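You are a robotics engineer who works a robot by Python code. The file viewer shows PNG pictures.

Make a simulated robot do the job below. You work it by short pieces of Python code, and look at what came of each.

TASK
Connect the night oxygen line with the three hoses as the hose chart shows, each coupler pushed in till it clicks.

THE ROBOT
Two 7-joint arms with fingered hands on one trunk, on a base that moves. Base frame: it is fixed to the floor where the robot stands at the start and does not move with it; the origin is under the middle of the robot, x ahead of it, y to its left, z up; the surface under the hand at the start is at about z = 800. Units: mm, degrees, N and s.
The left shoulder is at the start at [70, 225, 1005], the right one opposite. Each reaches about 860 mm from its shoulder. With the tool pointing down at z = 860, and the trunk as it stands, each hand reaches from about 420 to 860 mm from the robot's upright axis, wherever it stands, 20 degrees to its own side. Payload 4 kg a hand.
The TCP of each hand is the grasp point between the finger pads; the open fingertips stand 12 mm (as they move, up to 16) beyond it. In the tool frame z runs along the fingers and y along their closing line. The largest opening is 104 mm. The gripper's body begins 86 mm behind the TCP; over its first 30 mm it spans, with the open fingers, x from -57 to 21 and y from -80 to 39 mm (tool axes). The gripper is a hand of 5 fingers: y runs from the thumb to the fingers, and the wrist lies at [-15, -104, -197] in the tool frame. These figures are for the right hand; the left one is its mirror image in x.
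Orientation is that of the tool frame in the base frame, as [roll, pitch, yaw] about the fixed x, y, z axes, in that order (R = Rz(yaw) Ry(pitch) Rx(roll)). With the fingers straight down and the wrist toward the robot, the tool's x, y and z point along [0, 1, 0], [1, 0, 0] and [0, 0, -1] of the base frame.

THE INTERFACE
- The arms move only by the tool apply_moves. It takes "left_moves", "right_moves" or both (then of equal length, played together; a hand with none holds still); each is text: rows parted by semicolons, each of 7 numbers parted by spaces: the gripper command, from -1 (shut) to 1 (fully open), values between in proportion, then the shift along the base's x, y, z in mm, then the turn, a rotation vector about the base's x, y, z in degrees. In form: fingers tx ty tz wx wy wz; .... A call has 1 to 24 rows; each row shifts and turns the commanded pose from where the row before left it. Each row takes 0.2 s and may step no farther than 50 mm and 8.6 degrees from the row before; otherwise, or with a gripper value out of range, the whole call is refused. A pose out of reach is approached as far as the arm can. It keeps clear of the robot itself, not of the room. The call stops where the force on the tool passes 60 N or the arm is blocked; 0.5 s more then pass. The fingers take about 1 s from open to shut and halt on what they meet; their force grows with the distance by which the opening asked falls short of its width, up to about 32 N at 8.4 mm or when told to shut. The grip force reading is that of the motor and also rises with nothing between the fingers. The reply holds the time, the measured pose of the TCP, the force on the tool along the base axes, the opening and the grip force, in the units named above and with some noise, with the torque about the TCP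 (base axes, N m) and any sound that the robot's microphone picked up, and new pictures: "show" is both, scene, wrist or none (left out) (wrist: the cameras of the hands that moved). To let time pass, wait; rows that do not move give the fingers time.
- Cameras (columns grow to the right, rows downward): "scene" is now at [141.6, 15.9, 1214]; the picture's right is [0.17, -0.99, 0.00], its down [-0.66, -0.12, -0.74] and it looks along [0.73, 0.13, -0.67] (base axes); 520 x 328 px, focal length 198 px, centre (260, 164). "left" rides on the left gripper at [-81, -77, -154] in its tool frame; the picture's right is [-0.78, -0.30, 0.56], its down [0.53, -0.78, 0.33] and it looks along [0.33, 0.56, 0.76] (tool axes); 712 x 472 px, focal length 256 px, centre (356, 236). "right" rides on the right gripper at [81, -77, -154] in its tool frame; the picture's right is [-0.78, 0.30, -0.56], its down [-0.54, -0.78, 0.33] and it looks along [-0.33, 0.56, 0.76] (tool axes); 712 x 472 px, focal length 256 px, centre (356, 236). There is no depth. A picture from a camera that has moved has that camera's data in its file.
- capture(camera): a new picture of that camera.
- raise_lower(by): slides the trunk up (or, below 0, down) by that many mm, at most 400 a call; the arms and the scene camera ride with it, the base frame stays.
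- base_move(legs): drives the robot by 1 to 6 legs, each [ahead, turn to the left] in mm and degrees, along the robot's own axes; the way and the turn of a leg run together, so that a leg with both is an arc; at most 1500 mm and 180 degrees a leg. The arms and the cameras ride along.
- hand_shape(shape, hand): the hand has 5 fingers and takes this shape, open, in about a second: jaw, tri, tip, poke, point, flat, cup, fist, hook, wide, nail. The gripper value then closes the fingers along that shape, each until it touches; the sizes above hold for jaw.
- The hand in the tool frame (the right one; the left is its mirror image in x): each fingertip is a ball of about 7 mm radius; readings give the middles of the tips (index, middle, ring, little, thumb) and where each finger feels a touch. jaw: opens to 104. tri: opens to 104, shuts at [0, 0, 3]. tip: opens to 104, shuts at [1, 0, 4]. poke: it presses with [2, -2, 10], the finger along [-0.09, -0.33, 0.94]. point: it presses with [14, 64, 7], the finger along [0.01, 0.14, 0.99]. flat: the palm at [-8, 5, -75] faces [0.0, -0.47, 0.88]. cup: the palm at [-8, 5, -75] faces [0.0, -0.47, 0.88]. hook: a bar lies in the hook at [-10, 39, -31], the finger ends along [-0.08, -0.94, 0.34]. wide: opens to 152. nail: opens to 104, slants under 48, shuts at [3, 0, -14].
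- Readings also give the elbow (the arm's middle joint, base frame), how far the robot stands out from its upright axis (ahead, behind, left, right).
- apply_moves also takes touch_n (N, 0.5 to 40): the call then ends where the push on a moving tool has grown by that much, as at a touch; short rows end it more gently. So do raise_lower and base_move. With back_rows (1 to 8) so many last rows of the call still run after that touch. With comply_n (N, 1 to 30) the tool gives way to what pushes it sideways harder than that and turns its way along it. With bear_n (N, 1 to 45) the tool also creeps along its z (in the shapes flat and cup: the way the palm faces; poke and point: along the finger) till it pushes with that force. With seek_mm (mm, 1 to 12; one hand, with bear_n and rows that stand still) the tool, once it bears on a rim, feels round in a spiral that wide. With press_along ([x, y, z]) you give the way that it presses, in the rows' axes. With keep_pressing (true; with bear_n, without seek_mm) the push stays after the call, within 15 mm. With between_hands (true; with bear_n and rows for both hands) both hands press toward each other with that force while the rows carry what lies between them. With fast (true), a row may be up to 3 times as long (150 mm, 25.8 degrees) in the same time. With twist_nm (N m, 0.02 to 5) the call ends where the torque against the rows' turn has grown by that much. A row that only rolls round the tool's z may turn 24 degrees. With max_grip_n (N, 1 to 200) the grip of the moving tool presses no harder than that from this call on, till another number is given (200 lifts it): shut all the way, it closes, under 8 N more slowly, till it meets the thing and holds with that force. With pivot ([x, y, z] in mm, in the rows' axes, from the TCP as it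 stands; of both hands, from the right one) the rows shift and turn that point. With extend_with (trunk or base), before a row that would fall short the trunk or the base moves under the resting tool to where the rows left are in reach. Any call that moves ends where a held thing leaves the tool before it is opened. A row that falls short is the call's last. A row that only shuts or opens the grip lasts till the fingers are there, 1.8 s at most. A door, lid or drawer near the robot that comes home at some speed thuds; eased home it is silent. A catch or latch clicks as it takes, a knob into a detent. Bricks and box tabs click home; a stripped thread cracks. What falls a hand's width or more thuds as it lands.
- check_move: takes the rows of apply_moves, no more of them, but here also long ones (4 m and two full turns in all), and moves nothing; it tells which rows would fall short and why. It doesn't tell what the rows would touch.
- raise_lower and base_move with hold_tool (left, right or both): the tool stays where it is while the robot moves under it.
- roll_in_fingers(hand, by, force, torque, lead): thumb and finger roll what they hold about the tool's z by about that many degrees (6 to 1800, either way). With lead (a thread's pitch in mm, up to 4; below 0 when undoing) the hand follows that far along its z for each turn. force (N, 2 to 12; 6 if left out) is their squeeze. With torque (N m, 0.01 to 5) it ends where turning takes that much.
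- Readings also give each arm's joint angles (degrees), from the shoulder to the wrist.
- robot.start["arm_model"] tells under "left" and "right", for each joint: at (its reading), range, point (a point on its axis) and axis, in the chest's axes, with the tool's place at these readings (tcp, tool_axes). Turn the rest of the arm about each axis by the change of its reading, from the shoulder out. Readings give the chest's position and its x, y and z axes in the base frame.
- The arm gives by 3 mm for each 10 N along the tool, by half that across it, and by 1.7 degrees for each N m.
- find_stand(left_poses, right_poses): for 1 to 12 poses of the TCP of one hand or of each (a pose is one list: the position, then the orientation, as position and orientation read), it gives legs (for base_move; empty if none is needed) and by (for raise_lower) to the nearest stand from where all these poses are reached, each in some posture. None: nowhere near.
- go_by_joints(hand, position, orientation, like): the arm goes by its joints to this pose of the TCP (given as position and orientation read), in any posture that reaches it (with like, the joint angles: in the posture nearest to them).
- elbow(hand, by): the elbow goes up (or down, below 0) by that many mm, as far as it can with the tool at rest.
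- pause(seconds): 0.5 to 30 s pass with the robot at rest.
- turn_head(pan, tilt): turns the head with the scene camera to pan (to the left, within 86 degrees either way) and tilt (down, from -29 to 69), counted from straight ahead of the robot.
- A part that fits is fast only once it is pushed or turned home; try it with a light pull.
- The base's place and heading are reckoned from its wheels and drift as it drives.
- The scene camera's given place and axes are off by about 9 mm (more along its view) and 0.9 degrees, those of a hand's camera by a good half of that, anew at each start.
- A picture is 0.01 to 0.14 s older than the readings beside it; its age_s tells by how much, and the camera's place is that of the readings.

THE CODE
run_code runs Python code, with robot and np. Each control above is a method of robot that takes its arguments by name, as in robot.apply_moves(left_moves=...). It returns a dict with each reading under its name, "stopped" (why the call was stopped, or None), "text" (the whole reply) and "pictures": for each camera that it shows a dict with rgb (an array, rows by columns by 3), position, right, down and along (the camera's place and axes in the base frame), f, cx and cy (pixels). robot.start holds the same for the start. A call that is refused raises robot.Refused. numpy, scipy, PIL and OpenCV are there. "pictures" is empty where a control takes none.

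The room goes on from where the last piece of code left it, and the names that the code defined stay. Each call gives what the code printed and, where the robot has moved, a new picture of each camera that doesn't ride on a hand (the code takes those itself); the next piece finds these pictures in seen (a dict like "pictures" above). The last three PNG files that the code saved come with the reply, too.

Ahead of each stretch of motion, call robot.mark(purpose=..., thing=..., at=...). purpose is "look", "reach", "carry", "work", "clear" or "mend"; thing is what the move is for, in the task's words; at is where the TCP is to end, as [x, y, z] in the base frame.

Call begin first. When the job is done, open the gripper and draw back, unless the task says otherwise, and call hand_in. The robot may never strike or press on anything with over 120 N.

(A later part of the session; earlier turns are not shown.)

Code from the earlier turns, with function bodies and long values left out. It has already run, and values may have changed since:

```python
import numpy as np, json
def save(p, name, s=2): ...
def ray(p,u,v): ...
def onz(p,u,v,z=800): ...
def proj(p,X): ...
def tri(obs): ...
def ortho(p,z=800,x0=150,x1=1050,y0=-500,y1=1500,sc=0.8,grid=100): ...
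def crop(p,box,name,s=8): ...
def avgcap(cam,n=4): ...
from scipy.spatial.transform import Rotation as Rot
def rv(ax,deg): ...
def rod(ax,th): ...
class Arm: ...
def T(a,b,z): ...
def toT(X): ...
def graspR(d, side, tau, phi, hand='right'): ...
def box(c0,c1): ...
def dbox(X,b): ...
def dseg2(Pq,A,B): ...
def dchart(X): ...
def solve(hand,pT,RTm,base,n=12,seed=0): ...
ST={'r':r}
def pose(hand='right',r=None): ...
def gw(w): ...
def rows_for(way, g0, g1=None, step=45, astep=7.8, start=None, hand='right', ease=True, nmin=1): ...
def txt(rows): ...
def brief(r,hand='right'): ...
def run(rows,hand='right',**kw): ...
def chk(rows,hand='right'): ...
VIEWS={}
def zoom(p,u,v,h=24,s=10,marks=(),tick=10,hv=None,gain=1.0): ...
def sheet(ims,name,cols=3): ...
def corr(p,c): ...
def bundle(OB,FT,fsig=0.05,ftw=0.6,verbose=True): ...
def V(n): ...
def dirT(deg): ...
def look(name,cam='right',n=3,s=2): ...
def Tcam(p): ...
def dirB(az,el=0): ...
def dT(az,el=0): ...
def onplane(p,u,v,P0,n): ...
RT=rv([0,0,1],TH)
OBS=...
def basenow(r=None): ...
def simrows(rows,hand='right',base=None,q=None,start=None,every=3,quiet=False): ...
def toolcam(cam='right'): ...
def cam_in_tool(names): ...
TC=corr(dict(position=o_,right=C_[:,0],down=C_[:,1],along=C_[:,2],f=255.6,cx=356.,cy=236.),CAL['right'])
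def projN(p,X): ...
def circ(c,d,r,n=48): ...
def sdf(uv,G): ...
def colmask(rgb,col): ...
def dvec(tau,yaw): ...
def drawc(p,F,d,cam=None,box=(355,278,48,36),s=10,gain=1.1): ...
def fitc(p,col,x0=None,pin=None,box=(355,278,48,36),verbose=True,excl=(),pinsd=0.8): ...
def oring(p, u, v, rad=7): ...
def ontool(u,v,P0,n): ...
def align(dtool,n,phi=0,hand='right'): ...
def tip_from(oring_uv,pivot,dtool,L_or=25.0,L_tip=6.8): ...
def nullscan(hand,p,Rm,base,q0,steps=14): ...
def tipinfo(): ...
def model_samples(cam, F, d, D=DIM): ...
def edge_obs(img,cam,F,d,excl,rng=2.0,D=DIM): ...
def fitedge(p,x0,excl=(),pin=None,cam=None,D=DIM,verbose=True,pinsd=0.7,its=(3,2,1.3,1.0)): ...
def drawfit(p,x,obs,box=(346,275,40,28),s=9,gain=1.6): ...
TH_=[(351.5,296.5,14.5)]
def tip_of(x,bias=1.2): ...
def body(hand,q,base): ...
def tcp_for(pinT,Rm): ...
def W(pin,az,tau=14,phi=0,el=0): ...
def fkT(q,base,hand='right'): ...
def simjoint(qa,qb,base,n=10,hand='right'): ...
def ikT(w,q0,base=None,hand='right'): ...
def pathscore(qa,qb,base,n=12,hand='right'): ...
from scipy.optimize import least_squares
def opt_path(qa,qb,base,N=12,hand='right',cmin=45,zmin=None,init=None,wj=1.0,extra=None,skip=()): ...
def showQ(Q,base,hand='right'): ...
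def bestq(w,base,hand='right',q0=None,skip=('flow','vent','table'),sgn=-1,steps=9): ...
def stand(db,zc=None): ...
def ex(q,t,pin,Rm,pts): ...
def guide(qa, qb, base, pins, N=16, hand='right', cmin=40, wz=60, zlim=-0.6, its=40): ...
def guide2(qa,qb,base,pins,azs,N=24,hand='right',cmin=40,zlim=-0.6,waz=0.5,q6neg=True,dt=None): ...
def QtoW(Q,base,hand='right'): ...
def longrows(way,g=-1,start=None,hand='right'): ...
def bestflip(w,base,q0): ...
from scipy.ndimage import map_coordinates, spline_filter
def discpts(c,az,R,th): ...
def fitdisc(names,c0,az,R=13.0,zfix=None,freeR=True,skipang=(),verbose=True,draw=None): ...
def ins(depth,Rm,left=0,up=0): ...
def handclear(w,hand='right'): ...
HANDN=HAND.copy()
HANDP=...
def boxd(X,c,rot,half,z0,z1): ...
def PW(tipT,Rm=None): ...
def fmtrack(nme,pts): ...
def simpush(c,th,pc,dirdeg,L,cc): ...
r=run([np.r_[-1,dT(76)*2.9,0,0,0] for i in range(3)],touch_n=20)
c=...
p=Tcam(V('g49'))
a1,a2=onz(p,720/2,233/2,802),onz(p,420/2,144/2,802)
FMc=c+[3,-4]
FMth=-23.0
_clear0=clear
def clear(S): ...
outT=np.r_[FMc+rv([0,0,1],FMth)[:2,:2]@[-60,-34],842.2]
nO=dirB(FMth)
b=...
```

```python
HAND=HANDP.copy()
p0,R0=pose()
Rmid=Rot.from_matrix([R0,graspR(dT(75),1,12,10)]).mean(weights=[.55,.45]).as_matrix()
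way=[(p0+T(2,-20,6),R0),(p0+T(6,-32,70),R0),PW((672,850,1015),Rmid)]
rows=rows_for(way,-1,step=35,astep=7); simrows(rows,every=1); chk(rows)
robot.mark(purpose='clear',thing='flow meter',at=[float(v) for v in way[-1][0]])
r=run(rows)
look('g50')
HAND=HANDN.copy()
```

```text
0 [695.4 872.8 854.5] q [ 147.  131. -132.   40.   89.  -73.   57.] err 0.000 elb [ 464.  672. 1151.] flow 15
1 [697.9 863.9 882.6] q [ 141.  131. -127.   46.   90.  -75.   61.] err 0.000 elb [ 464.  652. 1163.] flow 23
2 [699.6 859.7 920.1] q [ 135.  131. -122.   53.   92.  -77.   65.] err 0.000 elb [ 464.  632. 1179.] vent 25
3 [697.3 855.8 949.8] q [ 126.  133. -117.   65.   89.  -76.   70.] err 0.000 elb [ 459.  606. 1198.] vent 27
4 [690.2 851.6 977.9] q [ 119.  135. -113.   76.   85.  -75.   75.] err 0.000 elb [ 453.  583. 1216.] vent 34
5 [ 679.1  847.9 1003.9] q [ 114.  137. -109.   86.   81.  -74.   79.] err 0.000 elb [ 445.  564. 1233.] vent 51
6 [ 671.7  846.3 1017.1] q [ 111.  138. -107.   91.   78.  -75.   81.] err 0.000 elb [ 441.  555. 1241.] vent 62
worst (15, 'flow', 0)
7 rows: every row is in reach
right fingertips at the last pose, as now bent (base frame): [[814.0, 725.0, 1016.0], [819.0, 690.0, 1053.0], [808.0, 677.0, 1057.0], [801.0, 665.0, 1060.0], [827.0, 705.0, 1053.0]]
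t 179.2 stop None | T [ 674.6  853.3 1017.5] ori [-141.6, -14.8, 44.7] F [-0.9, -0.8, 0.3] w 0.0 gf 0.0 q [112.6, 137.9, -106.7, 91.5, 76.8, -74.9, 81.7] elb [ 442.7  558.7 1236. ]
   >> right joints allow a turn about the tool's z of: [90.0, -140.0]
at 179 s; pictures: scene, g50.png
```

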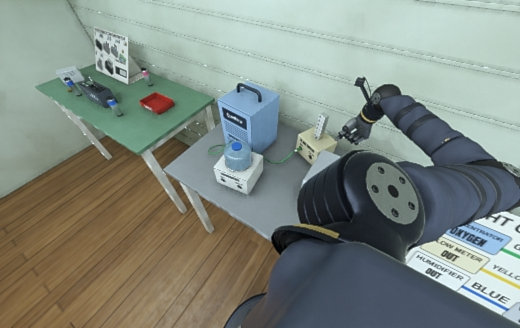

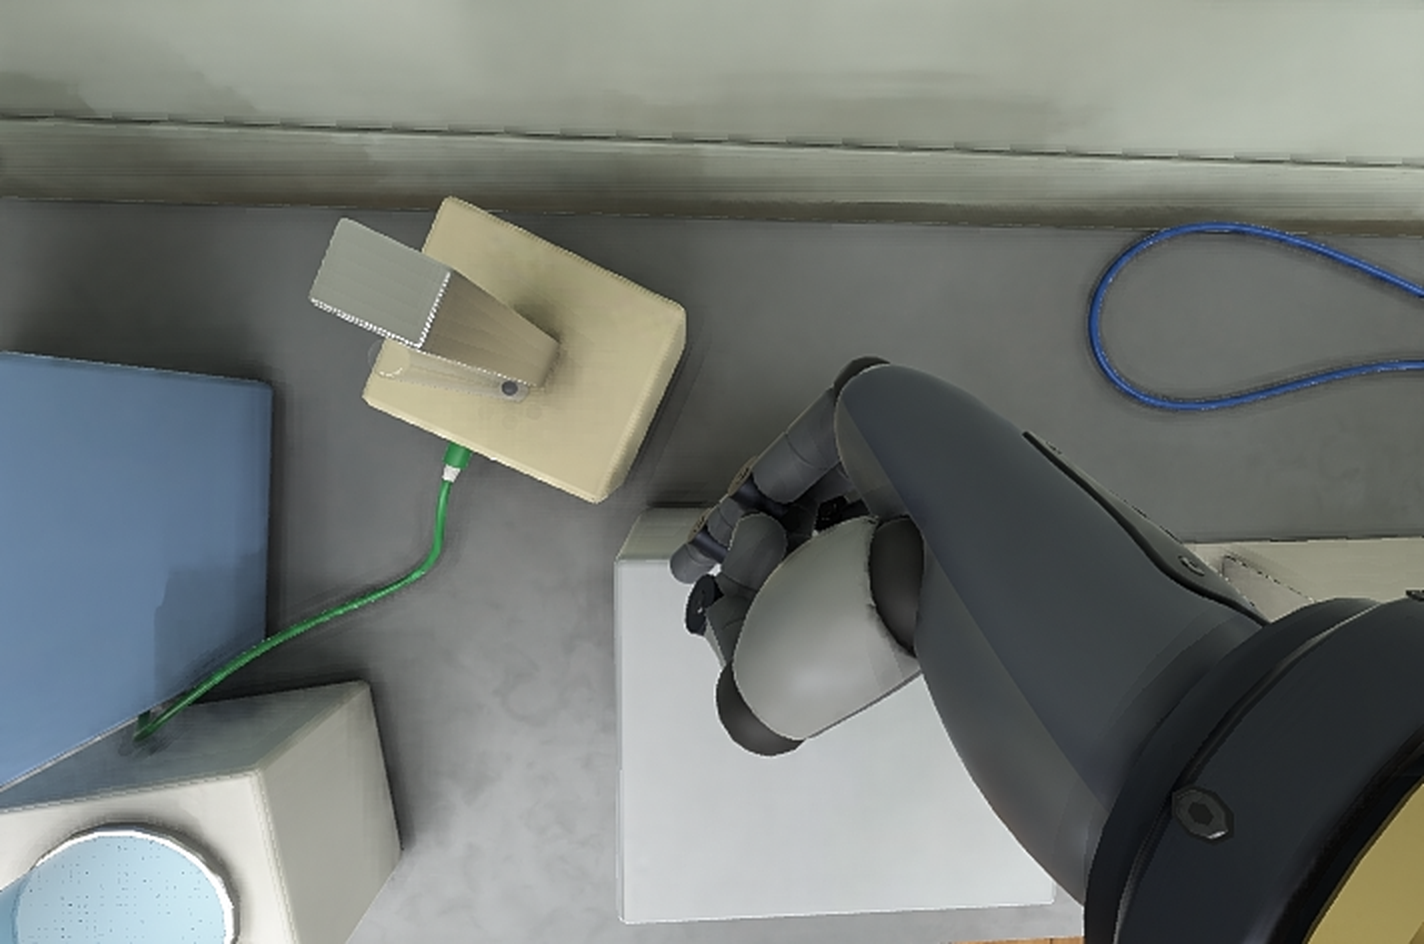

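```python
p=Tcam(V('g50')); print(p['position'])
P={}
for nm,u,v,z in [('fl TBL',449,196,902),('fl TBR',686,306,902),('fl TFR',598,503,902),('fl TFL',361,400,902),('vent TBL',616,560,952),('vent TFL',621,921,952),('vent TFR',1053,900,952),('vent bot BL',648,508,802),('conc bot BR',271,381,802),('conc bot FR',267,640,802),('hum bot BR',368,682,802),('hum bot FR',401,849,802),('hum top BR',261,770,912),('table back',60,198,800),('table back',1350,235,800)]:
    P[nm]=onz(p,u/2,v/2,z); print(nm,np.round(P[nm],1))
cc=np.mean([P[k] for k in ['fl TBL','fl TBR','fl TFR','fl TFL']],0); print(cc,np.degrees(np.arctan2(*(P['fl TFL']-P['fl TFR']+P['fl TBL']-P['fl TBR'])[1::-1]))-90)
qn=np.array(ST['r']['right_joint angles']); base=basenow(); out=[]
for pin in [(385,850,1000),(385,900,1050),(385,800,1000),(400,950,1000)]:
  for az,phi in [(90,0),(70,0),(90,20),(60,15)]:
    w=W(pin,az,13,phi); q,e=ikT(w,np.array([20,30,0,100,0,-60,20.]))
    for m,qq,el,e,S in nullscan('right',w[0],w[1],base,q,steps=9):
        if m<8 or e>2e-3 or qq[1]>85: continue
        xs=np.array([fkT(qn+(qq-qn)*t,base)[0] for t in np.linspace(0,1,11)]); ln=np.linalg.norm(np.diff(xs,axis=0),axis=1).sum()
        out.append((ln,pin,az,phi,qq,el,xs[:,2].min()))
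out.sort(key=lambda o:o[0])
for o in out[:10]: print(round(o[0]),o[1:4],np.round(o[4]),np.round(o[5]),round(o[6]),pathscore(qn,o[4],base))
```

```text
[ 723.4  858.7 1194.3]
fl TBL [848.5 983.2 902. ]
fl TBR [792.9 856.6 902. ]
fl TFR [682.3 906.9 902. ]
fl TFL [ 739.9 1034.2  902. ]
vent TBL [661.9 890.6 952. ]
vent TFL [475.6 890.6 952. ]
vent TFR [474.6 662.4 952. ]
vent bot BL [664.1 885.4 802. ]
conc bot BR [ 758.9 1156.4  802. ]
conc bot FR [ 565.8 1171.7  802. ]
hum bot BR [ 531.  1100.1  802. ]
hum bot FR [ 393.6 1081.8  802. ]
hum top BR [ 536.1 1091.9  912. ]
table back [ 883.8 1289.6  800. ]
table back [881.1 323.2 800. ]
[765.9 945.2 902. ] -24.038419575365694
at 179 s; pictures: none, as the robot has not moved
```

```python
FMc=np.array([765.,943.]); FMth=-24.0
OBS['vent']=(np.array([471.,657,800]),np.array([664.,890,952]))
out=[]
for pin in [(385,900,950),(385,1000,1000),(400,1000,1080),(400,900,1050)]:
  for az,phi in [(90,0),(70,0),(90,25),(60,20)]:
    w=W(pin,az,13,phi); res=[r for r in solve('right',toT(w[0]),RT.T@w[1],base,n=8) if r[2][1]<88 and r[2][5]<0]
    if not res: print(pin,az,phi,'none'); continue
    for m,qq,el,e,S in nullscan('right',w[0],w[1],base,res[0][2],steps=9):
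        if m<5 or e>2e-3 or qq[1]>85: continue
        xs=np.array([fkT(qn+(qq-qn)*t,base)[0] for t in np.linspace(0,1,11)]); ln=np.linalg.norm(np.diff(xs,axis=0),axis=1).sum()
        out.append((ln,pin,az,phi,qq,el,xs[:,2].min()))
out.sort(key=lambda o:o[0])
for o in out[:12]: print(round(o[0]),o[1:4],np.round(o[4]),np.round(o[5]),round(o[6]),pathscore(qn,o[4],base))
```

```text
(385, 900, 950) 90 0 none
(400, 1000, 1080) 90 0 none
(400, 900, 1050) 90 0 none
(400, 900, 1050) 70 0 none
(400, 900, 1050) 90 25 none
(400, 900, 1050) 60 20 none
759 ((385, 1000, 1000), 90, 25) [-51.  59.  32. 138.  44. -86. 126.] [ 496.  661. 1218.] 987 (np.float64(40.50419842949869), 'cap')
760 ((385, 1000, 1000), 90, 25) [-59.  65.  35. 138.  46. -81. 130.] [ 509.  671. 1249.] 987 (np.float64(39.48300331567578), 'cap')
767 ((385, 1000, 1000), 90, 25) [-45.  53.  30. 138.  42. -91. 120.] [ 477.  653. 1185.] 987 (np.float64(43.83629324269812), 'cap')
784 ((385, 1000, 1000), 90, 25) [-39.  47.  29. 138.  39. -96. 114.] [ 454.  649. 1151.] 987 (np.float64(48.49901279246474), 'bottle')
806 ((385, 1000, 1000), 90, 25) [ -34.   40.   29.  138.   36. -101.  108.] [ 427.  649. 1119.] 987 (np.float64(53.54433064720264), 'bottle')
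833 ((385, 1000, 1000), 90, 25) [ -30.   34.   30.  138.   32. -105.  101.] [ 398.  654. 1089.] 987 (np.float64(58.5893135487469), 'bottle')
863 ((385, 1000, 1000), 90, 25) [ -25.   28.   31.  138.   28. -109.   94.] [ 368.  664. 1064.] 987 (np.float64(57.82531327511124), 'bottle')
1110 ((385, 1000, 1000), 70, 0) [  -8.   -7.   19.  137.  -43. -108.   74.] [ 172.  740. 1003.] 986 (np.float64(61.04359803741977), 'tube')
1177 ((385, 1000, 1000), 70, 0) [  -6.  -13.   23.  137.  -47. -103.   68.] [ 135.  755. 1008.] 986 (np.float64(63.243672316689015), 'tube')
at 179 s; pictures: none, as the robot has not moved
```

```python
out=[]
for pin in [(385,1080,1030),(385,1160,1060),(385,1240,1060),(340,1130,1000),(385,1080,1100)]:
  for az,phi in [(90,0),(90,25),(110,10),(70,20)]:
    w=W(pin,az,13,phi); res=[r for r in solve('right',toT(w[0]),RT.T@w[1],base,n=6) if r[2][1]<88 and r[2][5]<0]
    if not res: continue
    for m,qq,el,e,S in nullscan('right',w[0],w[1],base,res[0][2],steps=22)[::2]:
        if m<5 or e>2e-3 or qq[1]>80: continue
        xs=np.array([fkT(qn+(qq-qn)*t,base)[0] for t in np.linspace(0,1,11)]); ln=np.linalg.norm(np.diff(xs,axis=0),axis=1).sum()
        out.append((ln,pin,az,phi,qq,el,xs[:,2].min()))
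out.sort(key=lambda o:o[0]+o[1][1])
for o in out[:14]: print(round(o[0]),o[1:4],np.round(o[4]),np.round(o[5]),round(o[6]),pathscore(qn,o[4],base))
```

```text
393 ((385, 1080, 1030), 90, 0) [ 110.   73. -141.  133.   45.  -93.  163.] [ 515.  880. 1352.] 1014 (np.float64(44.01624073208347), 'tube')
394 ((385, 1080, 1030), 90, 0) [  95.   77. -124.  133.   43.  -96.  159.] [ 520.  866. 1327.] 1016 (np.float64(45.026505879742686), 'tube')
405 ((385, 1080, 1030), 90, 0) [  79.   79. -107.  133.   41.  -99.  156.] [ 522.  856. 1309.] 1016 (np.float64(38.13572063533869), 'tube')
426 ((385, 1080, 1030), 90, 0) [  63.   79.  -89.  133.   39. -101.  153.] [ 523.  848. 1293.] 1016 (np.float64(43.73023057699261), 'tube')
456 ((385, 1080, 1030), 90, 0) [  47.   78.  -72.  133.   37. -103.  151.] [ 523.  840. 1277.] 1016 (np.float64(52.400174860907526), 'tube')
495 ((385, 1080, 1030), 90, 0) [  31.   77.  -55.  133.   35. -106.  147.] [ 521.  831. 1258.] 1016 (np.float64(60.271695811156135), 'bottle')
449 ((385, 1160, 1060), 90, 0) [ 105.   67. -126.  120.   53.  -93.  153.] [ 499.  917. 1356.] 1019 (np.float64(31.67723977910159), 'tube')
483 ((340, 1130, 1000), 90, 0) [  89.   61. -121.  123.   47.  -95.  166.] [ 482.  947. 1317.] 986 (np.float64(18.75980464798388), 'cap')
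454 ((385, 1160, 1060), 110, 10) [ 107.   79. -125.  121.   53.  -76.  127.] [ 524.  851. 1343.] 1019 (np.float64(25.022454776481567), 'conc')
454 ((385, 1160, 1060), 70, 20) [ 121.   69. -141.  115.   73.  -77.  164.] [ 505.  895. 1386.] 1019 (np.float64(31.387639757282876), 'tube')
457 ((385, 1160, 1060), 90, 25) [ 113.   79. -129.  115.   70.  -73.  138.] [ 524.  850. 1350.] 1019 (np.float64(30.590318588371105), 'tube')
537 ((385, 1080, 1030), 90, 0) [  16.   73.  -37.  133.   31. -109.  142.] [ 515.  819. 1232.] 1016 (np.float64(60.27901502202363), 'bottle')
459 ((385, 1160, 1060), 70, 20) [ 107.   73. -124.  115.   70.  -84.  162.] [ 513.  886. 1354.] 1019 (np.float64(31.55685378094268), 'tube')
459 ((385, 1160, 1060), 90, 0) [  90.   70. -109.  120.   49.  -98.  149.] [ 505.  906. 1325.] 1019 (np.float64(29.15305632186567), 'tube')
at 179 s; pictures: none, as the robot has not moved
```

```python
w=W((385,1075,1025),90,13,0); qt,e=ikT(w,np.array([24,75,-46,133,33,-107,145.])); print(qt,e)
simjoint(qn,qt,base,n=6)
def eul(Rm): return [float(v) for v in Rot.from_matrix(Rm).as_euler('xyz',degrees=True)]
robot.mark(purpose='reach',thing='yellow hose coupler',at=[float(v) for v in W((386,472,807),90,13,0)[0]])
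r=robot.go_by_joints(hand='right',position=[float(v) for v in w[0]],orientation=eul(w[1]),like=[float(v) for v in qt]); ST['r']=r; brief(r)
look('g51')
```

```text
[  22.4   75.8  -46.8  133.2   32.8 -106.2  146.1] 3.5352042219397564e-06
[ 682.  851. 1031.] az 62 el 4 [ 443.  561. 1237.] {}
[ 695.  889. 1101.] az 67 el -1 [ 481.  590. 1304.] {}
[ 674.  953. 1136.] az 71 el -6 [ 509.  643. 1349.] {}
[ 623. 1018. 1134.] az 77 el -8 [ 527.  705. 1365.] {}
[ 550. 1066. 1103.] az 83 el -8 [ 534.  765. 1349.] {}
[ 466. 1085. 1061.] az 89 el -5 [ 532.  807. 1307.] {}
[ 385. 1075. 1025.] az 89 el 0 [ 520.  824. 1248.] {}
t 182.7 stop None | T [ 385.7 1075.  1010.7] ori [179.9, -13.2, 80.1] F [-1.3, -0.5, 0.4] w 0.0 gf 0.0 q [21.4, 75.4, -45.5, 133.1, 32.3, -106.3, 145.4] elb [ 518.4  820.2 1247.2]
at 183 s; pictures: scene, g51.png
```

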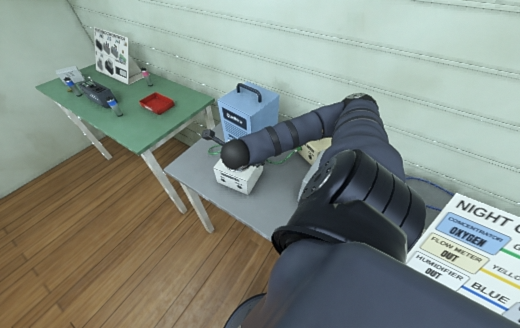

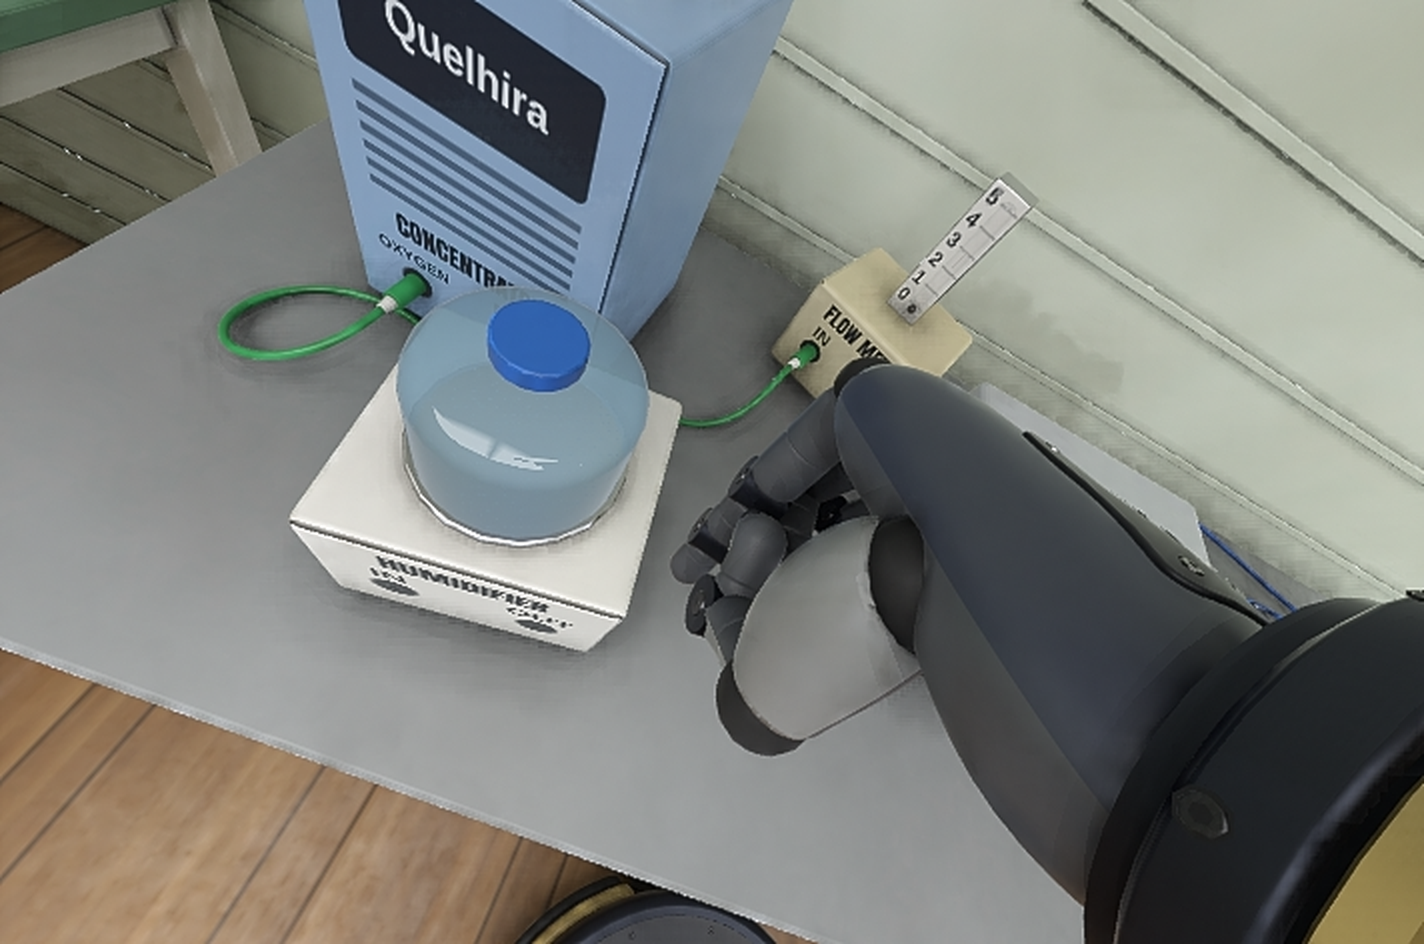

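```python
p=Tcam(V('g51')); print(p['position'])
for nm,u,v,z in [('IN',395,588,842.2),('OUT',537,626,842.2),('TFL',290,521,910),('TFR',625,617,910),('TBR',683,404,910),('bot FL',340,586,802),('bot FR',586,652,802),('cap',539,338,1000),('front edge',300,755,800),('flow IN',810,351,842.2)]:
    print(nm,np.round(onz(p,u/2,v/2,z),1))
base=stand(-600); p0,R0=pose(); d=T(base[0]-basenow()[0],base[1]-basenow()[1],0); st=(p0+d,R0); print(toT(st[0]))
way=[W((386,465,870),90,15,0),W((386,472,808),90,15,0)]
rows=rows_for(way,0,step=35,start=st); simrows(rows,base=base,start=st,every=1)
```

```text
[ 313.  1114.9 1172.5]
IN [ 371.8 1197.7  842.2]
OUT [ 382.9 1117.7  842.2]
TFL [ 368.3 1233.7  910. ]
TFR [ 389.3 1079.7  910. ]
TBR [ 532.5 1098.6  910. ]
bot FL [ 367.9 1234.9  802. ]
bot FR [ 388.4 1080.8  802. ]
cap [ 452.6 1169.  1000. ]
front edge [ 284.7 1198.2  800. ]
flow IN [ 729.2 1000.3  842.2]
[ 396.2  475.1 1010.7]
0 [394.5 472.7 993.8] q [  20.   74.  -47.  132.   29. -105.  147.] err 0.000 elb [ 528.  221. 1238.] chart 104
1 [391.7 469.6 963.2] q [  17.   72.  -50.  130.   25. -103.  149.] err 0.000 elb [ 524.  220. 1223.] chart 92
2 [389.5 467.8 932.6] q [  15.   69.  -52.  126.   20. -100.  150.] err 0.000 elb [ 518.  219. 1208.] chart 79
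3 [387.9 466.8 902. ] q [ 14.  67. -54. 122.  17. -97. 151.] err 0.000 elb [ 511.  218. 1192.] chart 65
4 [387.1 466.5 871.5] q [ 12.  64. -56. 118.  13. -94. 153.] err 0.000 elb [ 503.  218. 1177.] chart 51
5 [387.  467.  840.9] q [ 11.  61. -58. 113.  10. -91. 153.] err 0.000 elb [ 494.  218. 1161.] chart 36
6 [386.8 470.8 810.5] q [ 11.  57. -59. 106.   8. -88. 153.] err 0.000 elb [ 483.  220. 1145.] chart 21
7 [387.  473.5 793.7] q [ 11.  55. -60. 103.   7. -86. 153.] err 0.000 elb [ 476.  222. 1136.] chart 13
worst (13, 'chart', 7)
at 183 s; pictures: none, as the robot has not moved
```

```python
def dchart(X):
    db=np.maximum(np.maximum(80-X[:,1],X[:,1]-507),0)
    d1=np.hypot(dseg2(X[:,[0,2]],(440,800),(595,1068)),db)
    db2=np.maximum(np.maximum(120-X[:,1],X[:,1]-440),0)
    d2=np.hypot(dseg2(X[:,[0,2]],(632,800),(570,1010)),db2)
    return np.minimum(d1,d2)-3
w=W((386,472,807),90,15,0)
for db,zc in [(-600,1330),(-600,1420),(-700,1330),(-700,1400),(-520,1420)]:
    base=stand(db,zc); print('--',db,zc)
    for m,qq,el,e,S in nullscan('right',w[0],w[1],base,np.array([11,55,-60,103,7,-86,153.]),steps=12)[::3]:
        c=clear(S[:20]); print('  ',round(m),np.round(qq),np.round(el),'chart',round(c['chart']))
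print(handclear(w), round(dchart(np.array([toT(w[0]+w[1]@h[:3]) for h in HAND])).min()))
```

```text
-- -600 1330
   -33 [  81.   35. -160.  103.   37.  -64.  205.] [ 395.  438. 1267.] chart 184
   -17 [  69.   50. -138.  103.   29.  -74.  189.] [ 455.  376. 1236.] chart 163
   -4 [  51.   57. -112.  103.   22.  -80.  176.] [ 480.  319. 1202.] chart 124
   7 [ 31.  59. -86. 103.  15. -84. 165.] [ 486.  270. 1170.] chart 96
   19 [ 11.  55. -59. 103.   7. -86. 153.] [ 477.  222. 1135.] chart 83
   28 [ -5.  46. -35. 103.  -3. -87. 139.] [ 445.  168. 1092.] chart 89
   31 [-14.  30. -14. 103. -15. -84. 120.] [ 377.  119. 1046.] chart 125
   33 [-16.  10.   4. 103. -27. -76. 101.] [ 278.   99. 1013.] chart 184
   14 [-12.  -9.  21. 103. -37. -65.  81.] [ 171.  119. 1006.] chart 184
-- -600 1420
   -40 [  67.   22. -165.   83.   41.  -53.  212.] [ 332.  446. 1284.] chart 184
   -24 [  59.   37. -142.   83.   31.  -63.  196.] [ 399.  396. 1267.] chart 184
   -10 [  45.   45. -116.   83.   21.  -70.  182.] [ 435.  338. 1241.] chart 178
   3 [ 28.  48. -89.  83.  11. -73. 169.] [ 445.  282. 1212.] chart 155
   16 [ 11.  45. -62.  83.   1. -75. 156.] [ 436.  228. 1181.] chart 142
   32 [ -3.  36. -37.  83. -10. -74. 140.] [ 400.  174. 1146.] chart 155
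   45 [-11.  22. -14.  83. -23. -69. 123.] [ 334.  132. 1113.] chart 184
   28 [-12.   5.   7.  83. -35. -60. 106.] [ 245.  122. 1094.] chart 184
   11 [ -6. -12.  28.  83. -45. -48.  88.] [ 157.  149. 1095.] chart 184
-- -700 1330
   -20 [  83.   27. -160.   87.   52.  -54.  192.] [ 358.  362. 1277.] chart 184
   -6 [  73.   41. -137.   87.   42.  -66.  178.] [ 419.  314. 1242.] chart 184
   6 [  58.   48. -111.   87.   31.  -74.  166.] [ 448.  265. 1200.] chart 144
   17 [ 40.  50. -84.  87.  21. -80. 155.] [ 454.  220. 1157.] chart 114
   30 [ 23.  46. -58.  87.  10. -83. 142.] [ 441.  176. 1112.] chart 102
   31 [ 10.  36. -33.  87.  -3. -84. 127.] [ 402.  134. 1064.] chart 112
   34 [  3.  21. -11.  87. -18. -81. 110.] [ 332.  104. 1022.] chart 152
   27 [  2.   4.   8.  87. -33. -73.  93.] [ 240.  101. 1002.] chart 184
   10 [  8. -13.  29.  87. -46. -61.  78.] [ 151.  129. 1012.] chart 184
-- -700 1400
   -22 [  72.   19. -165.   71.   57.  -45.  194.] [ 314.  362. 1285.] chart 184
   -9 [  65.   32. -140.   71.   44.  -57.  181.] [ 376.  324. 1264.] chart 184
   3 [  52.   40. -114.   71.   31.  -65.  169.] [ 409.  277. 1231.] chart 184
   15 [ 37.  42. -87.  71.  19. -71. 157.] [ 419.  229. 1194.] chart 163
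   28 [ 22.  38. -60.  71.   6. -73. 144.] [ 406.  183. 1155.] chart 154
   42 [ 11.  29. -34.  71.  -8. -73. 130.] [ 369.  142. 1116.] chart 167
   39 [  5.  16. -11.  71. -24. -69. 114.] [ 305.  117. 1085.] chart 184
   24 [  5.   1.  12.  71. -39. -60.  99.] [ 226.  117. 1073.] chart 184
   10 [ 11. -13.  35.  71. -53. -49.  86.] [ 153.  146. 1085.] chart 184
-- -520 1420
   -51 [  63.   25. -166.   92.   32.  -62.  223.] [ 346.  509. 1266.] chart 184
   -33 [  54.   41. -143.   92.   22.  -70.  205.] [ 417.  451. 1256.] chart 184
   -18 [  39.   50. -118.   92.   13.  -74.  190.] [ 453.  387. 1238.] chart 165
   -5 [ 21.  53. -91.  92.   5. -76. 177.] [ 464.  328. 1219.] chart 147
   7 [  2.  50. -65.  92.  -3. -77. 165.] [ 456.  269. 1196.] chart 136
   22 [-13.  42. -39.  92. -13. -74. 150.] [ 425.  208. 1169.] chart 144
   40 [-23.  27. -16.  92. -24. -69. 132.] [ 361.  153. 1139.] chart 184
   32 [-25.   9.   3.  92. -33. -59. 113.] [ 267.  129. 1116.] chart 184
   14 [-21.  -9.  23.  92. -40. -48.  93.] [ 170.  149. 1108.] chart 184
{'table': (-2, 15)} 16
at 183 s; pictures: none, as the robot has not moved
```

```python
r=robot.hand_shape(shape='nail',hand='right'); ST['r']=r
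r=robot.base_move(legs=[[-640,0]]); ST['r']=r; brief(r); print(r['robot x, y, heading'],basenow())
look('y1')
```

```text
t 187.7 stop None | T [ 394.6  431.4 1011.4] ori [179.9, -13.1, 79.7] F [0.9, 0.4, -0.2] w 94.3 gf 0.1 q [21.5, 75.4, -45.6, 133.0, 32.4, -106.3, 145.4] elb [ 526.6  175.9 1243.4]
[-4.5, 54.8, 80.5] (np.float64(-14.352894388505476), np.float64(54.33308773364908), 90.5, np.float64(1330.5))
at 190 s; pictures: scene, y1.png
```

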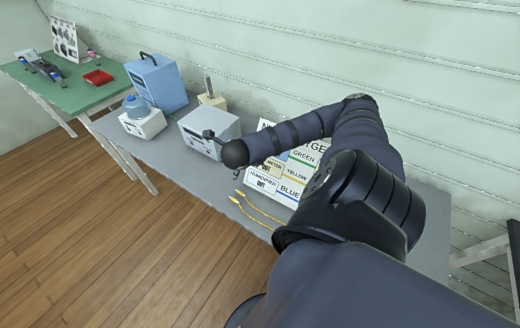

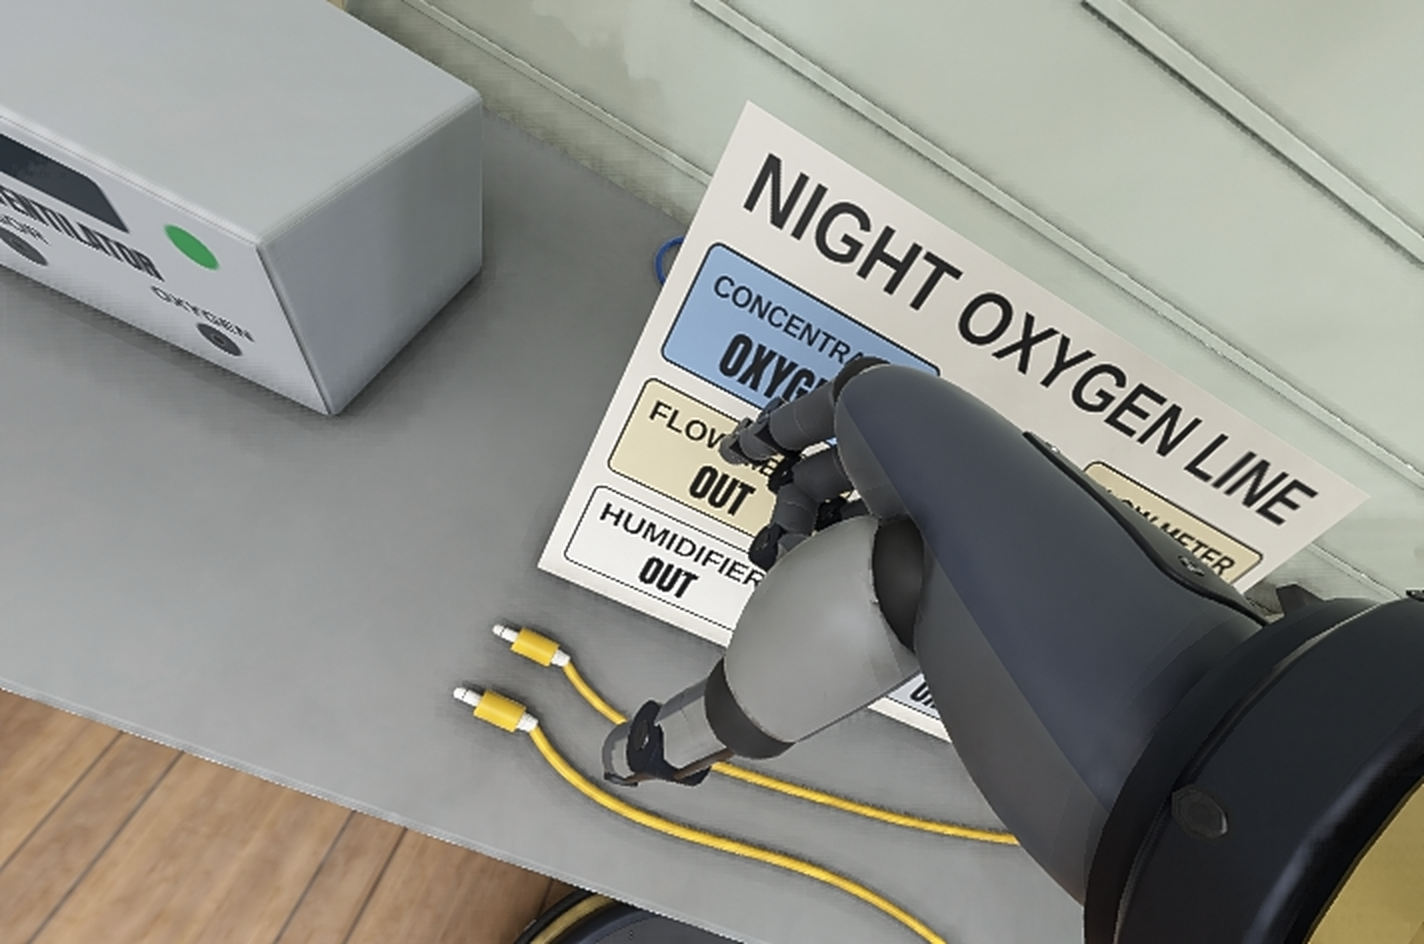

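```python
p=Tcam(V('y1')); print(p['position'])
for nm,u,v,z in [('in tip',494,629,807.5),('in sleeveF',517,639,807.5),('in sleeveR',555,655,807.5),('out tip',455,692,807.5),('out sleeveF',478,702,807.5),('out sleeveR',521,719,807.5),('chart BL',538,567,802),('chart bot',730,647,802),('chart bot',947,740,802),('chart TL',748,100,1066),('chart TR',1370,495,1066),('OXY',220,339,842.2),('SENSOR',23,250,842.2),('vent bot FR',334,415,802),('vent top FR',260,247,952),('vent bot BR',481,270,802),('edge',300,790,800),('edge',10,690,800),('edge',700,926,800),('outer strand',780,860,803),('outer strand',935,938,803),('inner strand',1010,838,803)]:
    print(nm,np.round(onz(p,u/2,v/2,z),1))
zoom(VIEWS['y1'],258,340,h=45,s=14,hv=36,tick=5).save('z.png')
```

```text
[ 322.8  471.4 1172. ]
in tip [387.4 496.8 807.5]
in sleeveF [387.1 481.  807.5]
in sleeveR [386.9 454.5 807.5]
out tip [346.9 499.  807.5]
out sleeveF [346.3 484.3 807.5]
out sleeveR [346.1 456.8 807.5]
chart BL [437.  491.3 802. ]
chart bot [439.9 337.3 802. ]
chart bot [441.8 133.2 802. ]
chart TL [ 584.8  493.4 1066. ]
chart TR [ 590.8   75.3 1066. ]
OXY [474.  721.2 842.2]
SENSOR [472.4 828.8 842.2]
vent bot FR [476.8 662.9 802. ]
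vent top FR [473.  659.7 952. ]
vent bot BR [660.6 659.5 802. ]
edge [280.8 544.4 800. ]
edge [281.7 682.3 800. ]
edge [280.  308.1 800. ]
outer strand [324.5 265.3 803. ]
outer strand [313.5 139.5 803. ]
inner strand [390.4  70.6 803. ]
at 190 s; pictures: z.png
```

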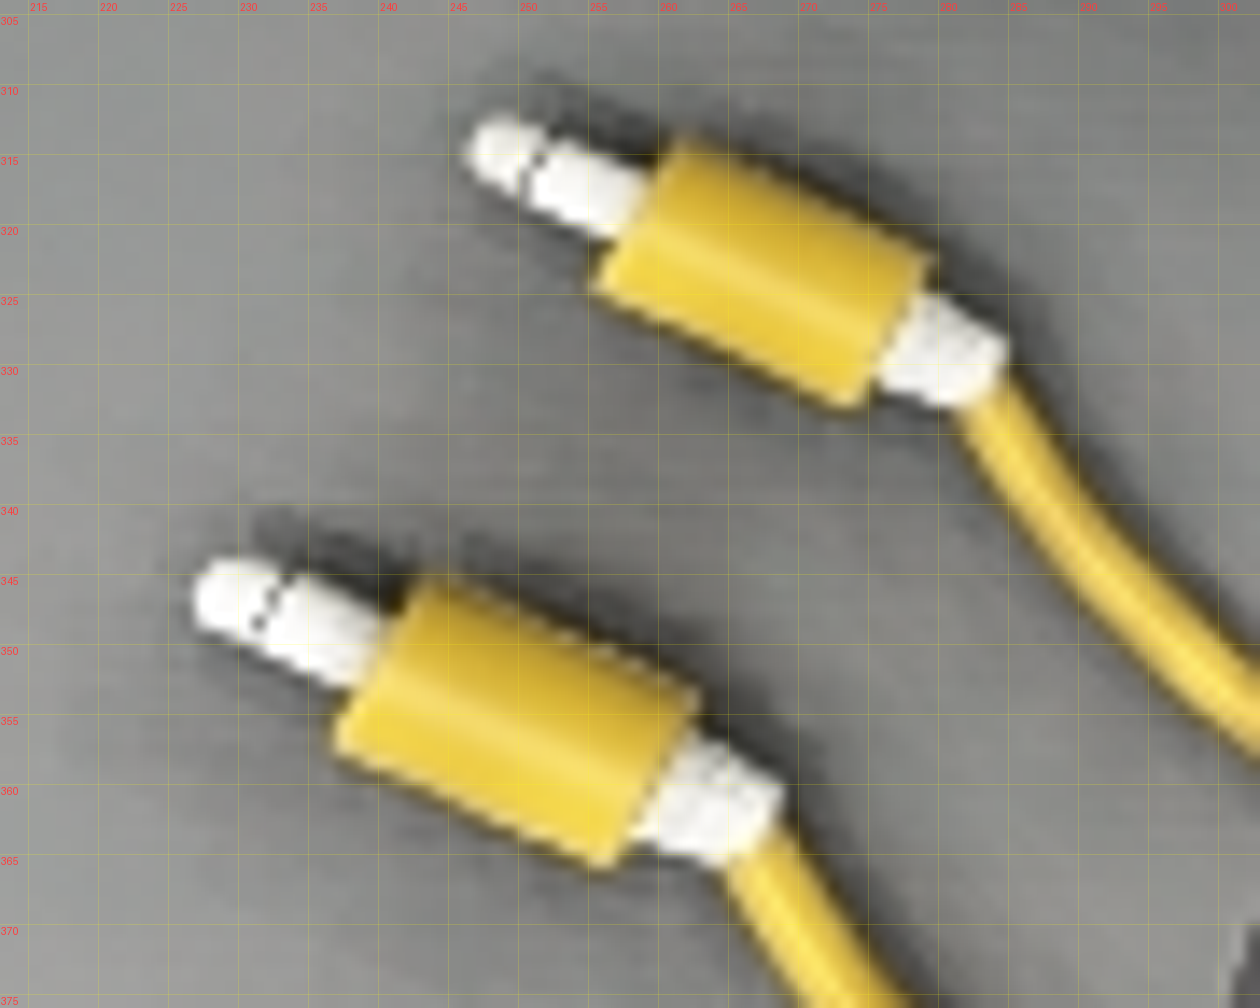

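```python
print(ST['r']['right_fingertips'], ST['r']['right_width'])
sheet([zoom(VIEWS[k],375,285,h=80,s=4,hv=115,gain=2.0,tick=20) for k in ('g38','g43','y1')],'z.png',3)
```

```text
[[0.3, 55.6, 3.1], [-9.6, -3.7, -47.1], [-24.3, -7.0, -55.7], [-36.9, -8.0, -62.3], [0.6, -58.5, 0.6]] 94.3
at 190 s; pictures: z.png
```

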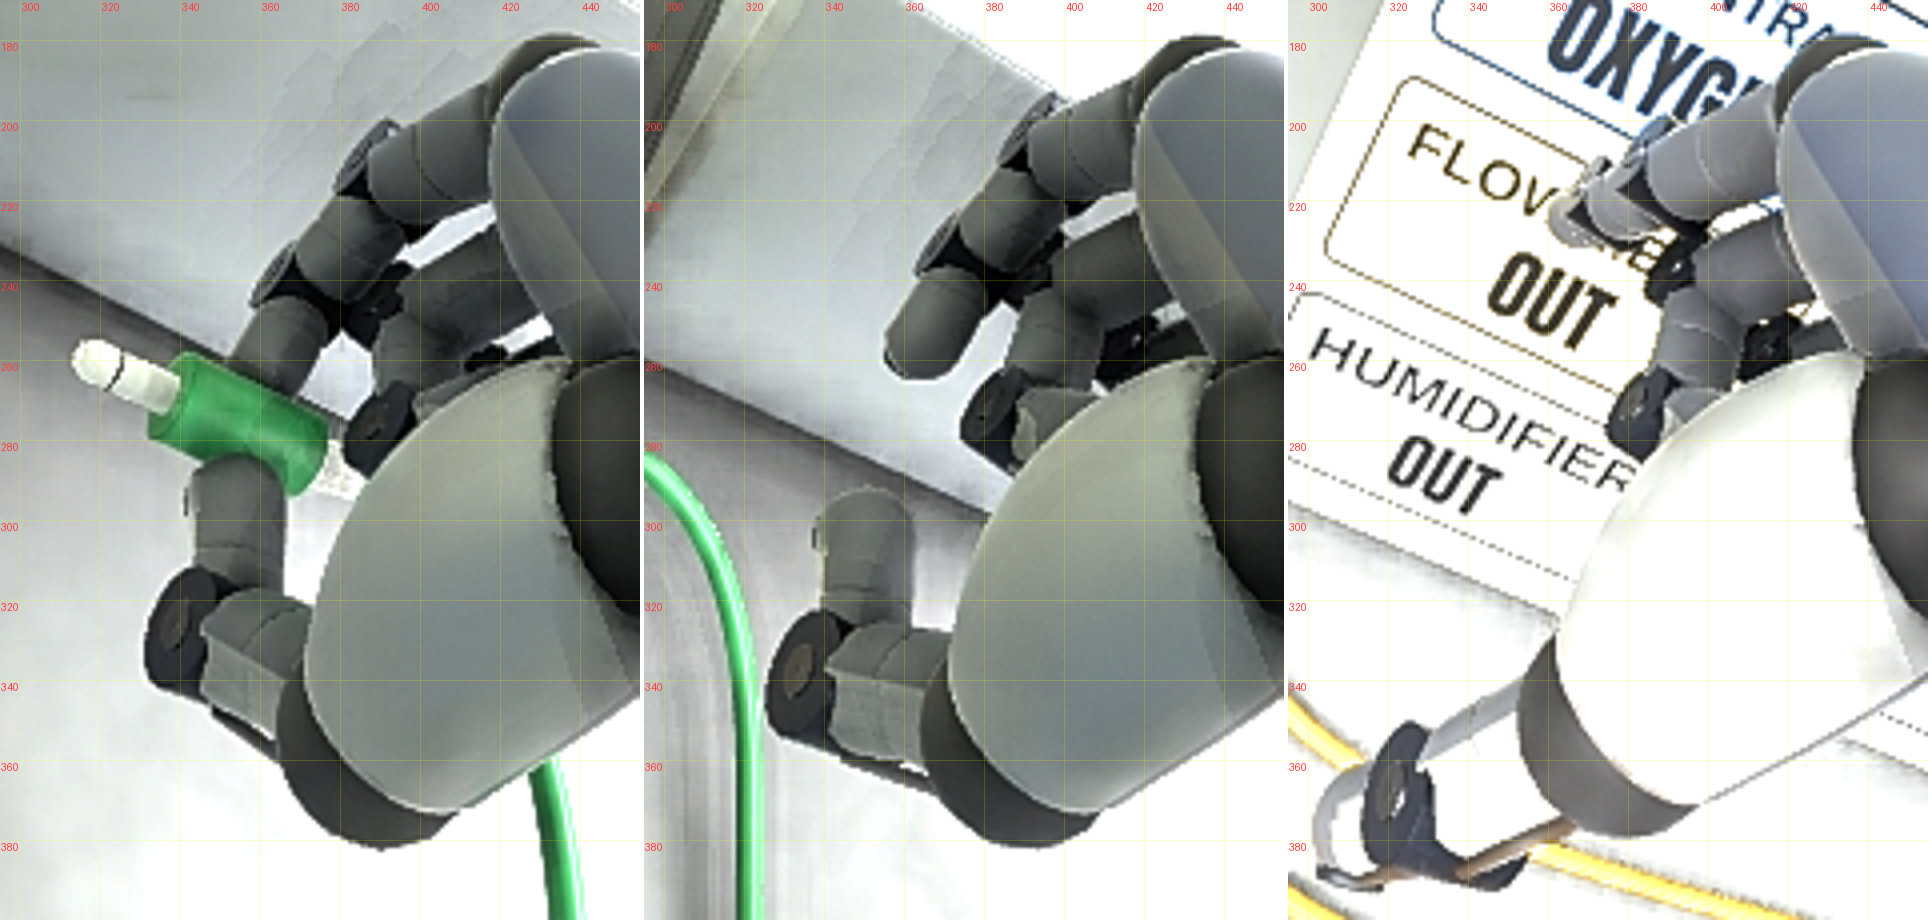

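```python
ex_=np.array([1.,0,0])
for nm,u,v,x0 in [('g38 thumb IP',338,326,11),('g38 thumb IP',338,326,13),('g38 idx DIP',363,238,12),('g38 idx DIP',363,238,13.5),('g38 idx PIP',385,208,15),('g43 thumb IP',333,338,12),('g43 thumb tip',349.5,303,2.3),('g43 idx tip',365,255,3.6),('g43 idx DIP',368.5,230,12.5),('g43 idx PIP',389,201,15),('g43 mid DIP',379,273,-1),('y1 idx PIP',385,207,15),('y1 idx DIP',371,215,11),('y1 thumb IP',323,367,11)]:
    print(nm,np.round(ontool(u,v,ex_*x0,ex_),1))
# thumb IP from the two bone directions is poorly constrained along the ray: print ray direction
o,d=ray(TC,338,326); print(o,d/np.linalg.norm(d))
```

```text
g38 thumb IP [ 11.  -36.9 -26.1]
g38 thumb IP [ 13. -38. -30.]
g38 idx DIP [ 12.   23.8 -21.4]
g38 idx DIP [ 13.5  21.5 -24.4]
g38 idx PIP [ 15.   37.1 -42.8]
g43 thumb IP [ 12.  -43.6 -27.1]
g43 thumb tip [  2.3 -17.8 -14.1]
g43 idx tip [  3.6  16.8 -16. ]
g43 idx DIP [ 12.5  28.3 -26.2]
g43 idx PIP [ 15.   42.1 -45. ]
g43 mid DIP [ -1.    1.  -31.8]
y1 idx PIP [ 15.   38.2 -42.5]
y1 idx DIP [ 11.   46.9 -19.1]
y1 thumb IP [ 11.  -57.3 -25. ]
[  75.1  -72.4 -149.2] [-0.4  0.2  0.9]
at 190 s; pictures: none, as the robot has not moved
```

```python
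HANDN=np.array([[86,-84,-163,24],[50,-85,-168,14],[-15,-50,-128,38],[-15,-75,-160,38],[-15,-15,-90,30],[3,-35,-72,20],[5,33,-75,12],[5,39,-43,9],[4,25,-23,8],[-12,30,-70,11],[-28,28,-70,11],[-45,22,-74,11],[-43,20,-46,9],[-28,26,-36,9],[-11,27,-34,9],[2.5,-38,-27,10]],float); HAND=HANDN.copy()
w=W((343.5,469,850),89.3,13,-2)
rows=rows_for([w],gw(94),gw(24),step=30); simrows(rows,every=2)
robot.mark(purpose='reach',thing='yellow hose coupler',at=[float(v) for v in W((343.5,469,807),89.3,13,-2)[0]])
r=run(rows); print(r['right_fingertips'])
look('y2')
```

```text
1 [383.8 439.8 973. ] q [  20.   69.  -49.  129.   26. -106.  146.] err 0.000 elb [ 513.  186. 1213.] chart 112
3 [369.8 450.7 923.5] q [  20.   62.  -53.  121.   19. -104.  146.] err 0.000 elb [ 493.  197. 1176.] chart 95
5 [355.8 461.5 874. ] q [  19.   55.  -57.  112.   14. -102.  147.] err 0.000 elb [ 470.  206. 1143.] chart 87
7 [345.  469.9 835.7] q [ 19.  50. -59. 105.  10. -99. 147.] err 0.000 elb [ 450.  213. 1121.] chart 78
worst (78, 'chart', 7)
t 192.7 stop None | T [345.6 469.4 834.3] ori [178.1, -12.6, 79.6] F [-0.3, 0.1, 0.0] w 27.5 gf 0.0 q [19.2, 49.3, -58.4, 104.3, 10.0, -98.6, 146.4] elb [ 451.4  211.6 1114.7]
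   >> right joints allow a turn about the tool's z of: [60.0, -360.0]
[[2.1, 19.8, -12.9], [-9.1, -3.8, -47.1], [-24.3, -7.0, -55.7], [-36.9, -8.0, -62.3], [2.0, -21.4, -15.6]]
at 193 s; pictures: scene, y2.png
```

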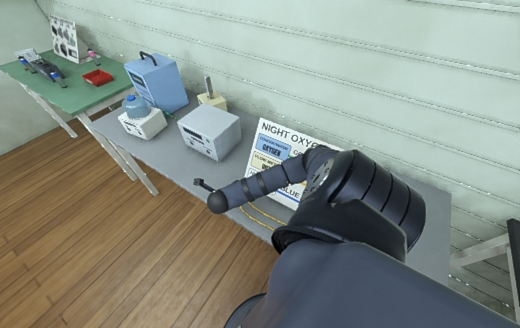

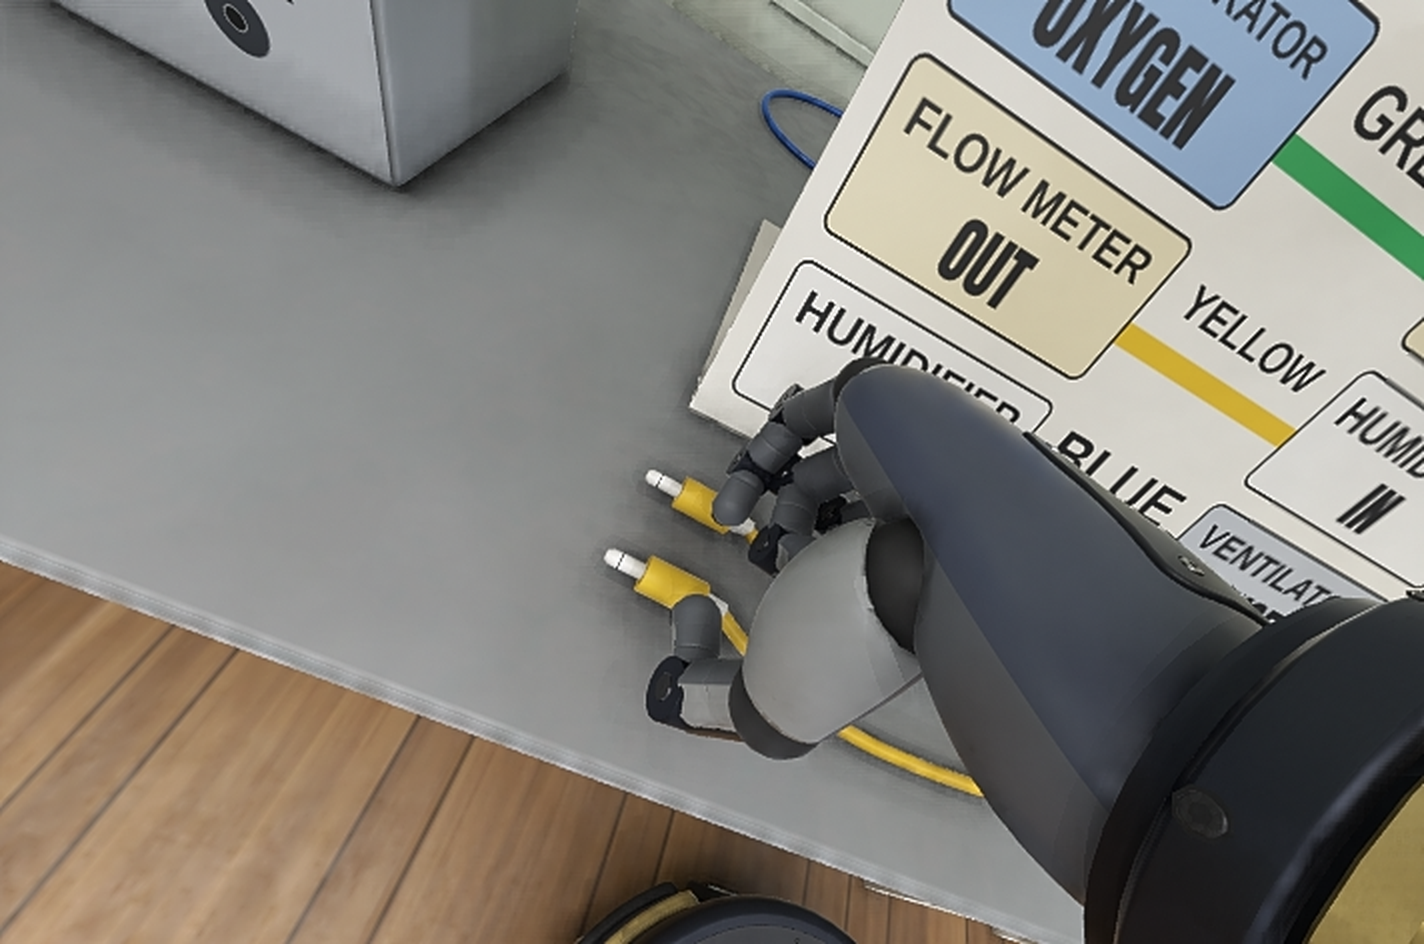

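```python
def lying(nme,tipuv,rearuv,excl=TH_,draw=True):
    # rough tip and sleeve-rear pixels -> edge fit of a coupler that lies on the table; returns sleeve front (T) and azimuth
    p=Tcam(V(nme)); t=onz(p,*tipuv,807.5); rr=onz(p,*rearuv,807.5); d=(t-rr)/np.linalg.norm(t-rr); az=np.degrees(np.arctan2(d[1],d[0])); F=(t+rr)/2+d*(13-8.3)
    Rz=rv([0,0,1],-az); cam=dict(p)
    for k in ['position','right','down','along']: cam[k]=Rz@p[k]
    img=[spline_filter(p['rgb'][...,k].astype(float)) for k in range(3)]; y=np.r_[(Rz@F)[:2],0.]
    for rng in (2.5,1.6,1.1):
        F0=np.r_[y[:2],807.5]; d0=dvec(0,y[2]); obs,N=edge_obs(img,cam,F0,d0,excl,rng); idx=[o[0] for o in obs]; Q=np.array([o[1] for o in obs]); Nr=np.array([o[2] for o in obs])
        X0=np.array([s[0] for s in model_samples(cam,F0,d0)])[idx]-F0; y0=y.copy()
        sol=least_squares(lambda v:((projN(cam,np.r_[v[:2],807.5]+X0@rv([0,0,1],v[2]-y0[2]).T)-Q)*Nr).sum(1)/0.3,y,loss='soft_l1'); y=sol.x
    F=Rz.T@np.r_[y[:2],807.5]; az+=y[2]
    print(nme,'F',np.round(F,1),'az %.1f'%az,'n',len(obs),'rms %.2f'%(0.3*np.sqrt(np.mean(sol.fun**2))))
    if draw:
        c=projN(cam,np.r_[y[:2],807.5][None])[0]; im=drawc(VIEWS[nme],np.r_[y[:2],807.5],dvec(0,y[2]),cam=cam,box=(int(c[0])+4,int(c[1])+2,40,30),s=10,gain=1.2); im.save('fit.png')
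    return F,az
Fo,azo=lying('y2',(303,277),(353,298),excl=[(348,309,13.5)])
Fi,azi=lying('y2',(323.5,238),(364,259),excl=[(366,252,13)],draw=False)
lying('y1',(227,346),(260,359.5),excl=[],draw=False)
```

```text
y2 F [348.6 483.1 807.5] az 87.3 n 63 rms 0.25
y2 F [389.6 481.  807.5] az 86.9 n 59 rms 0.27
y1 F [346.8 483.3 807.5] az 87.6 n 75 rms 0.28
at 193 s; pictures: fit.png
```

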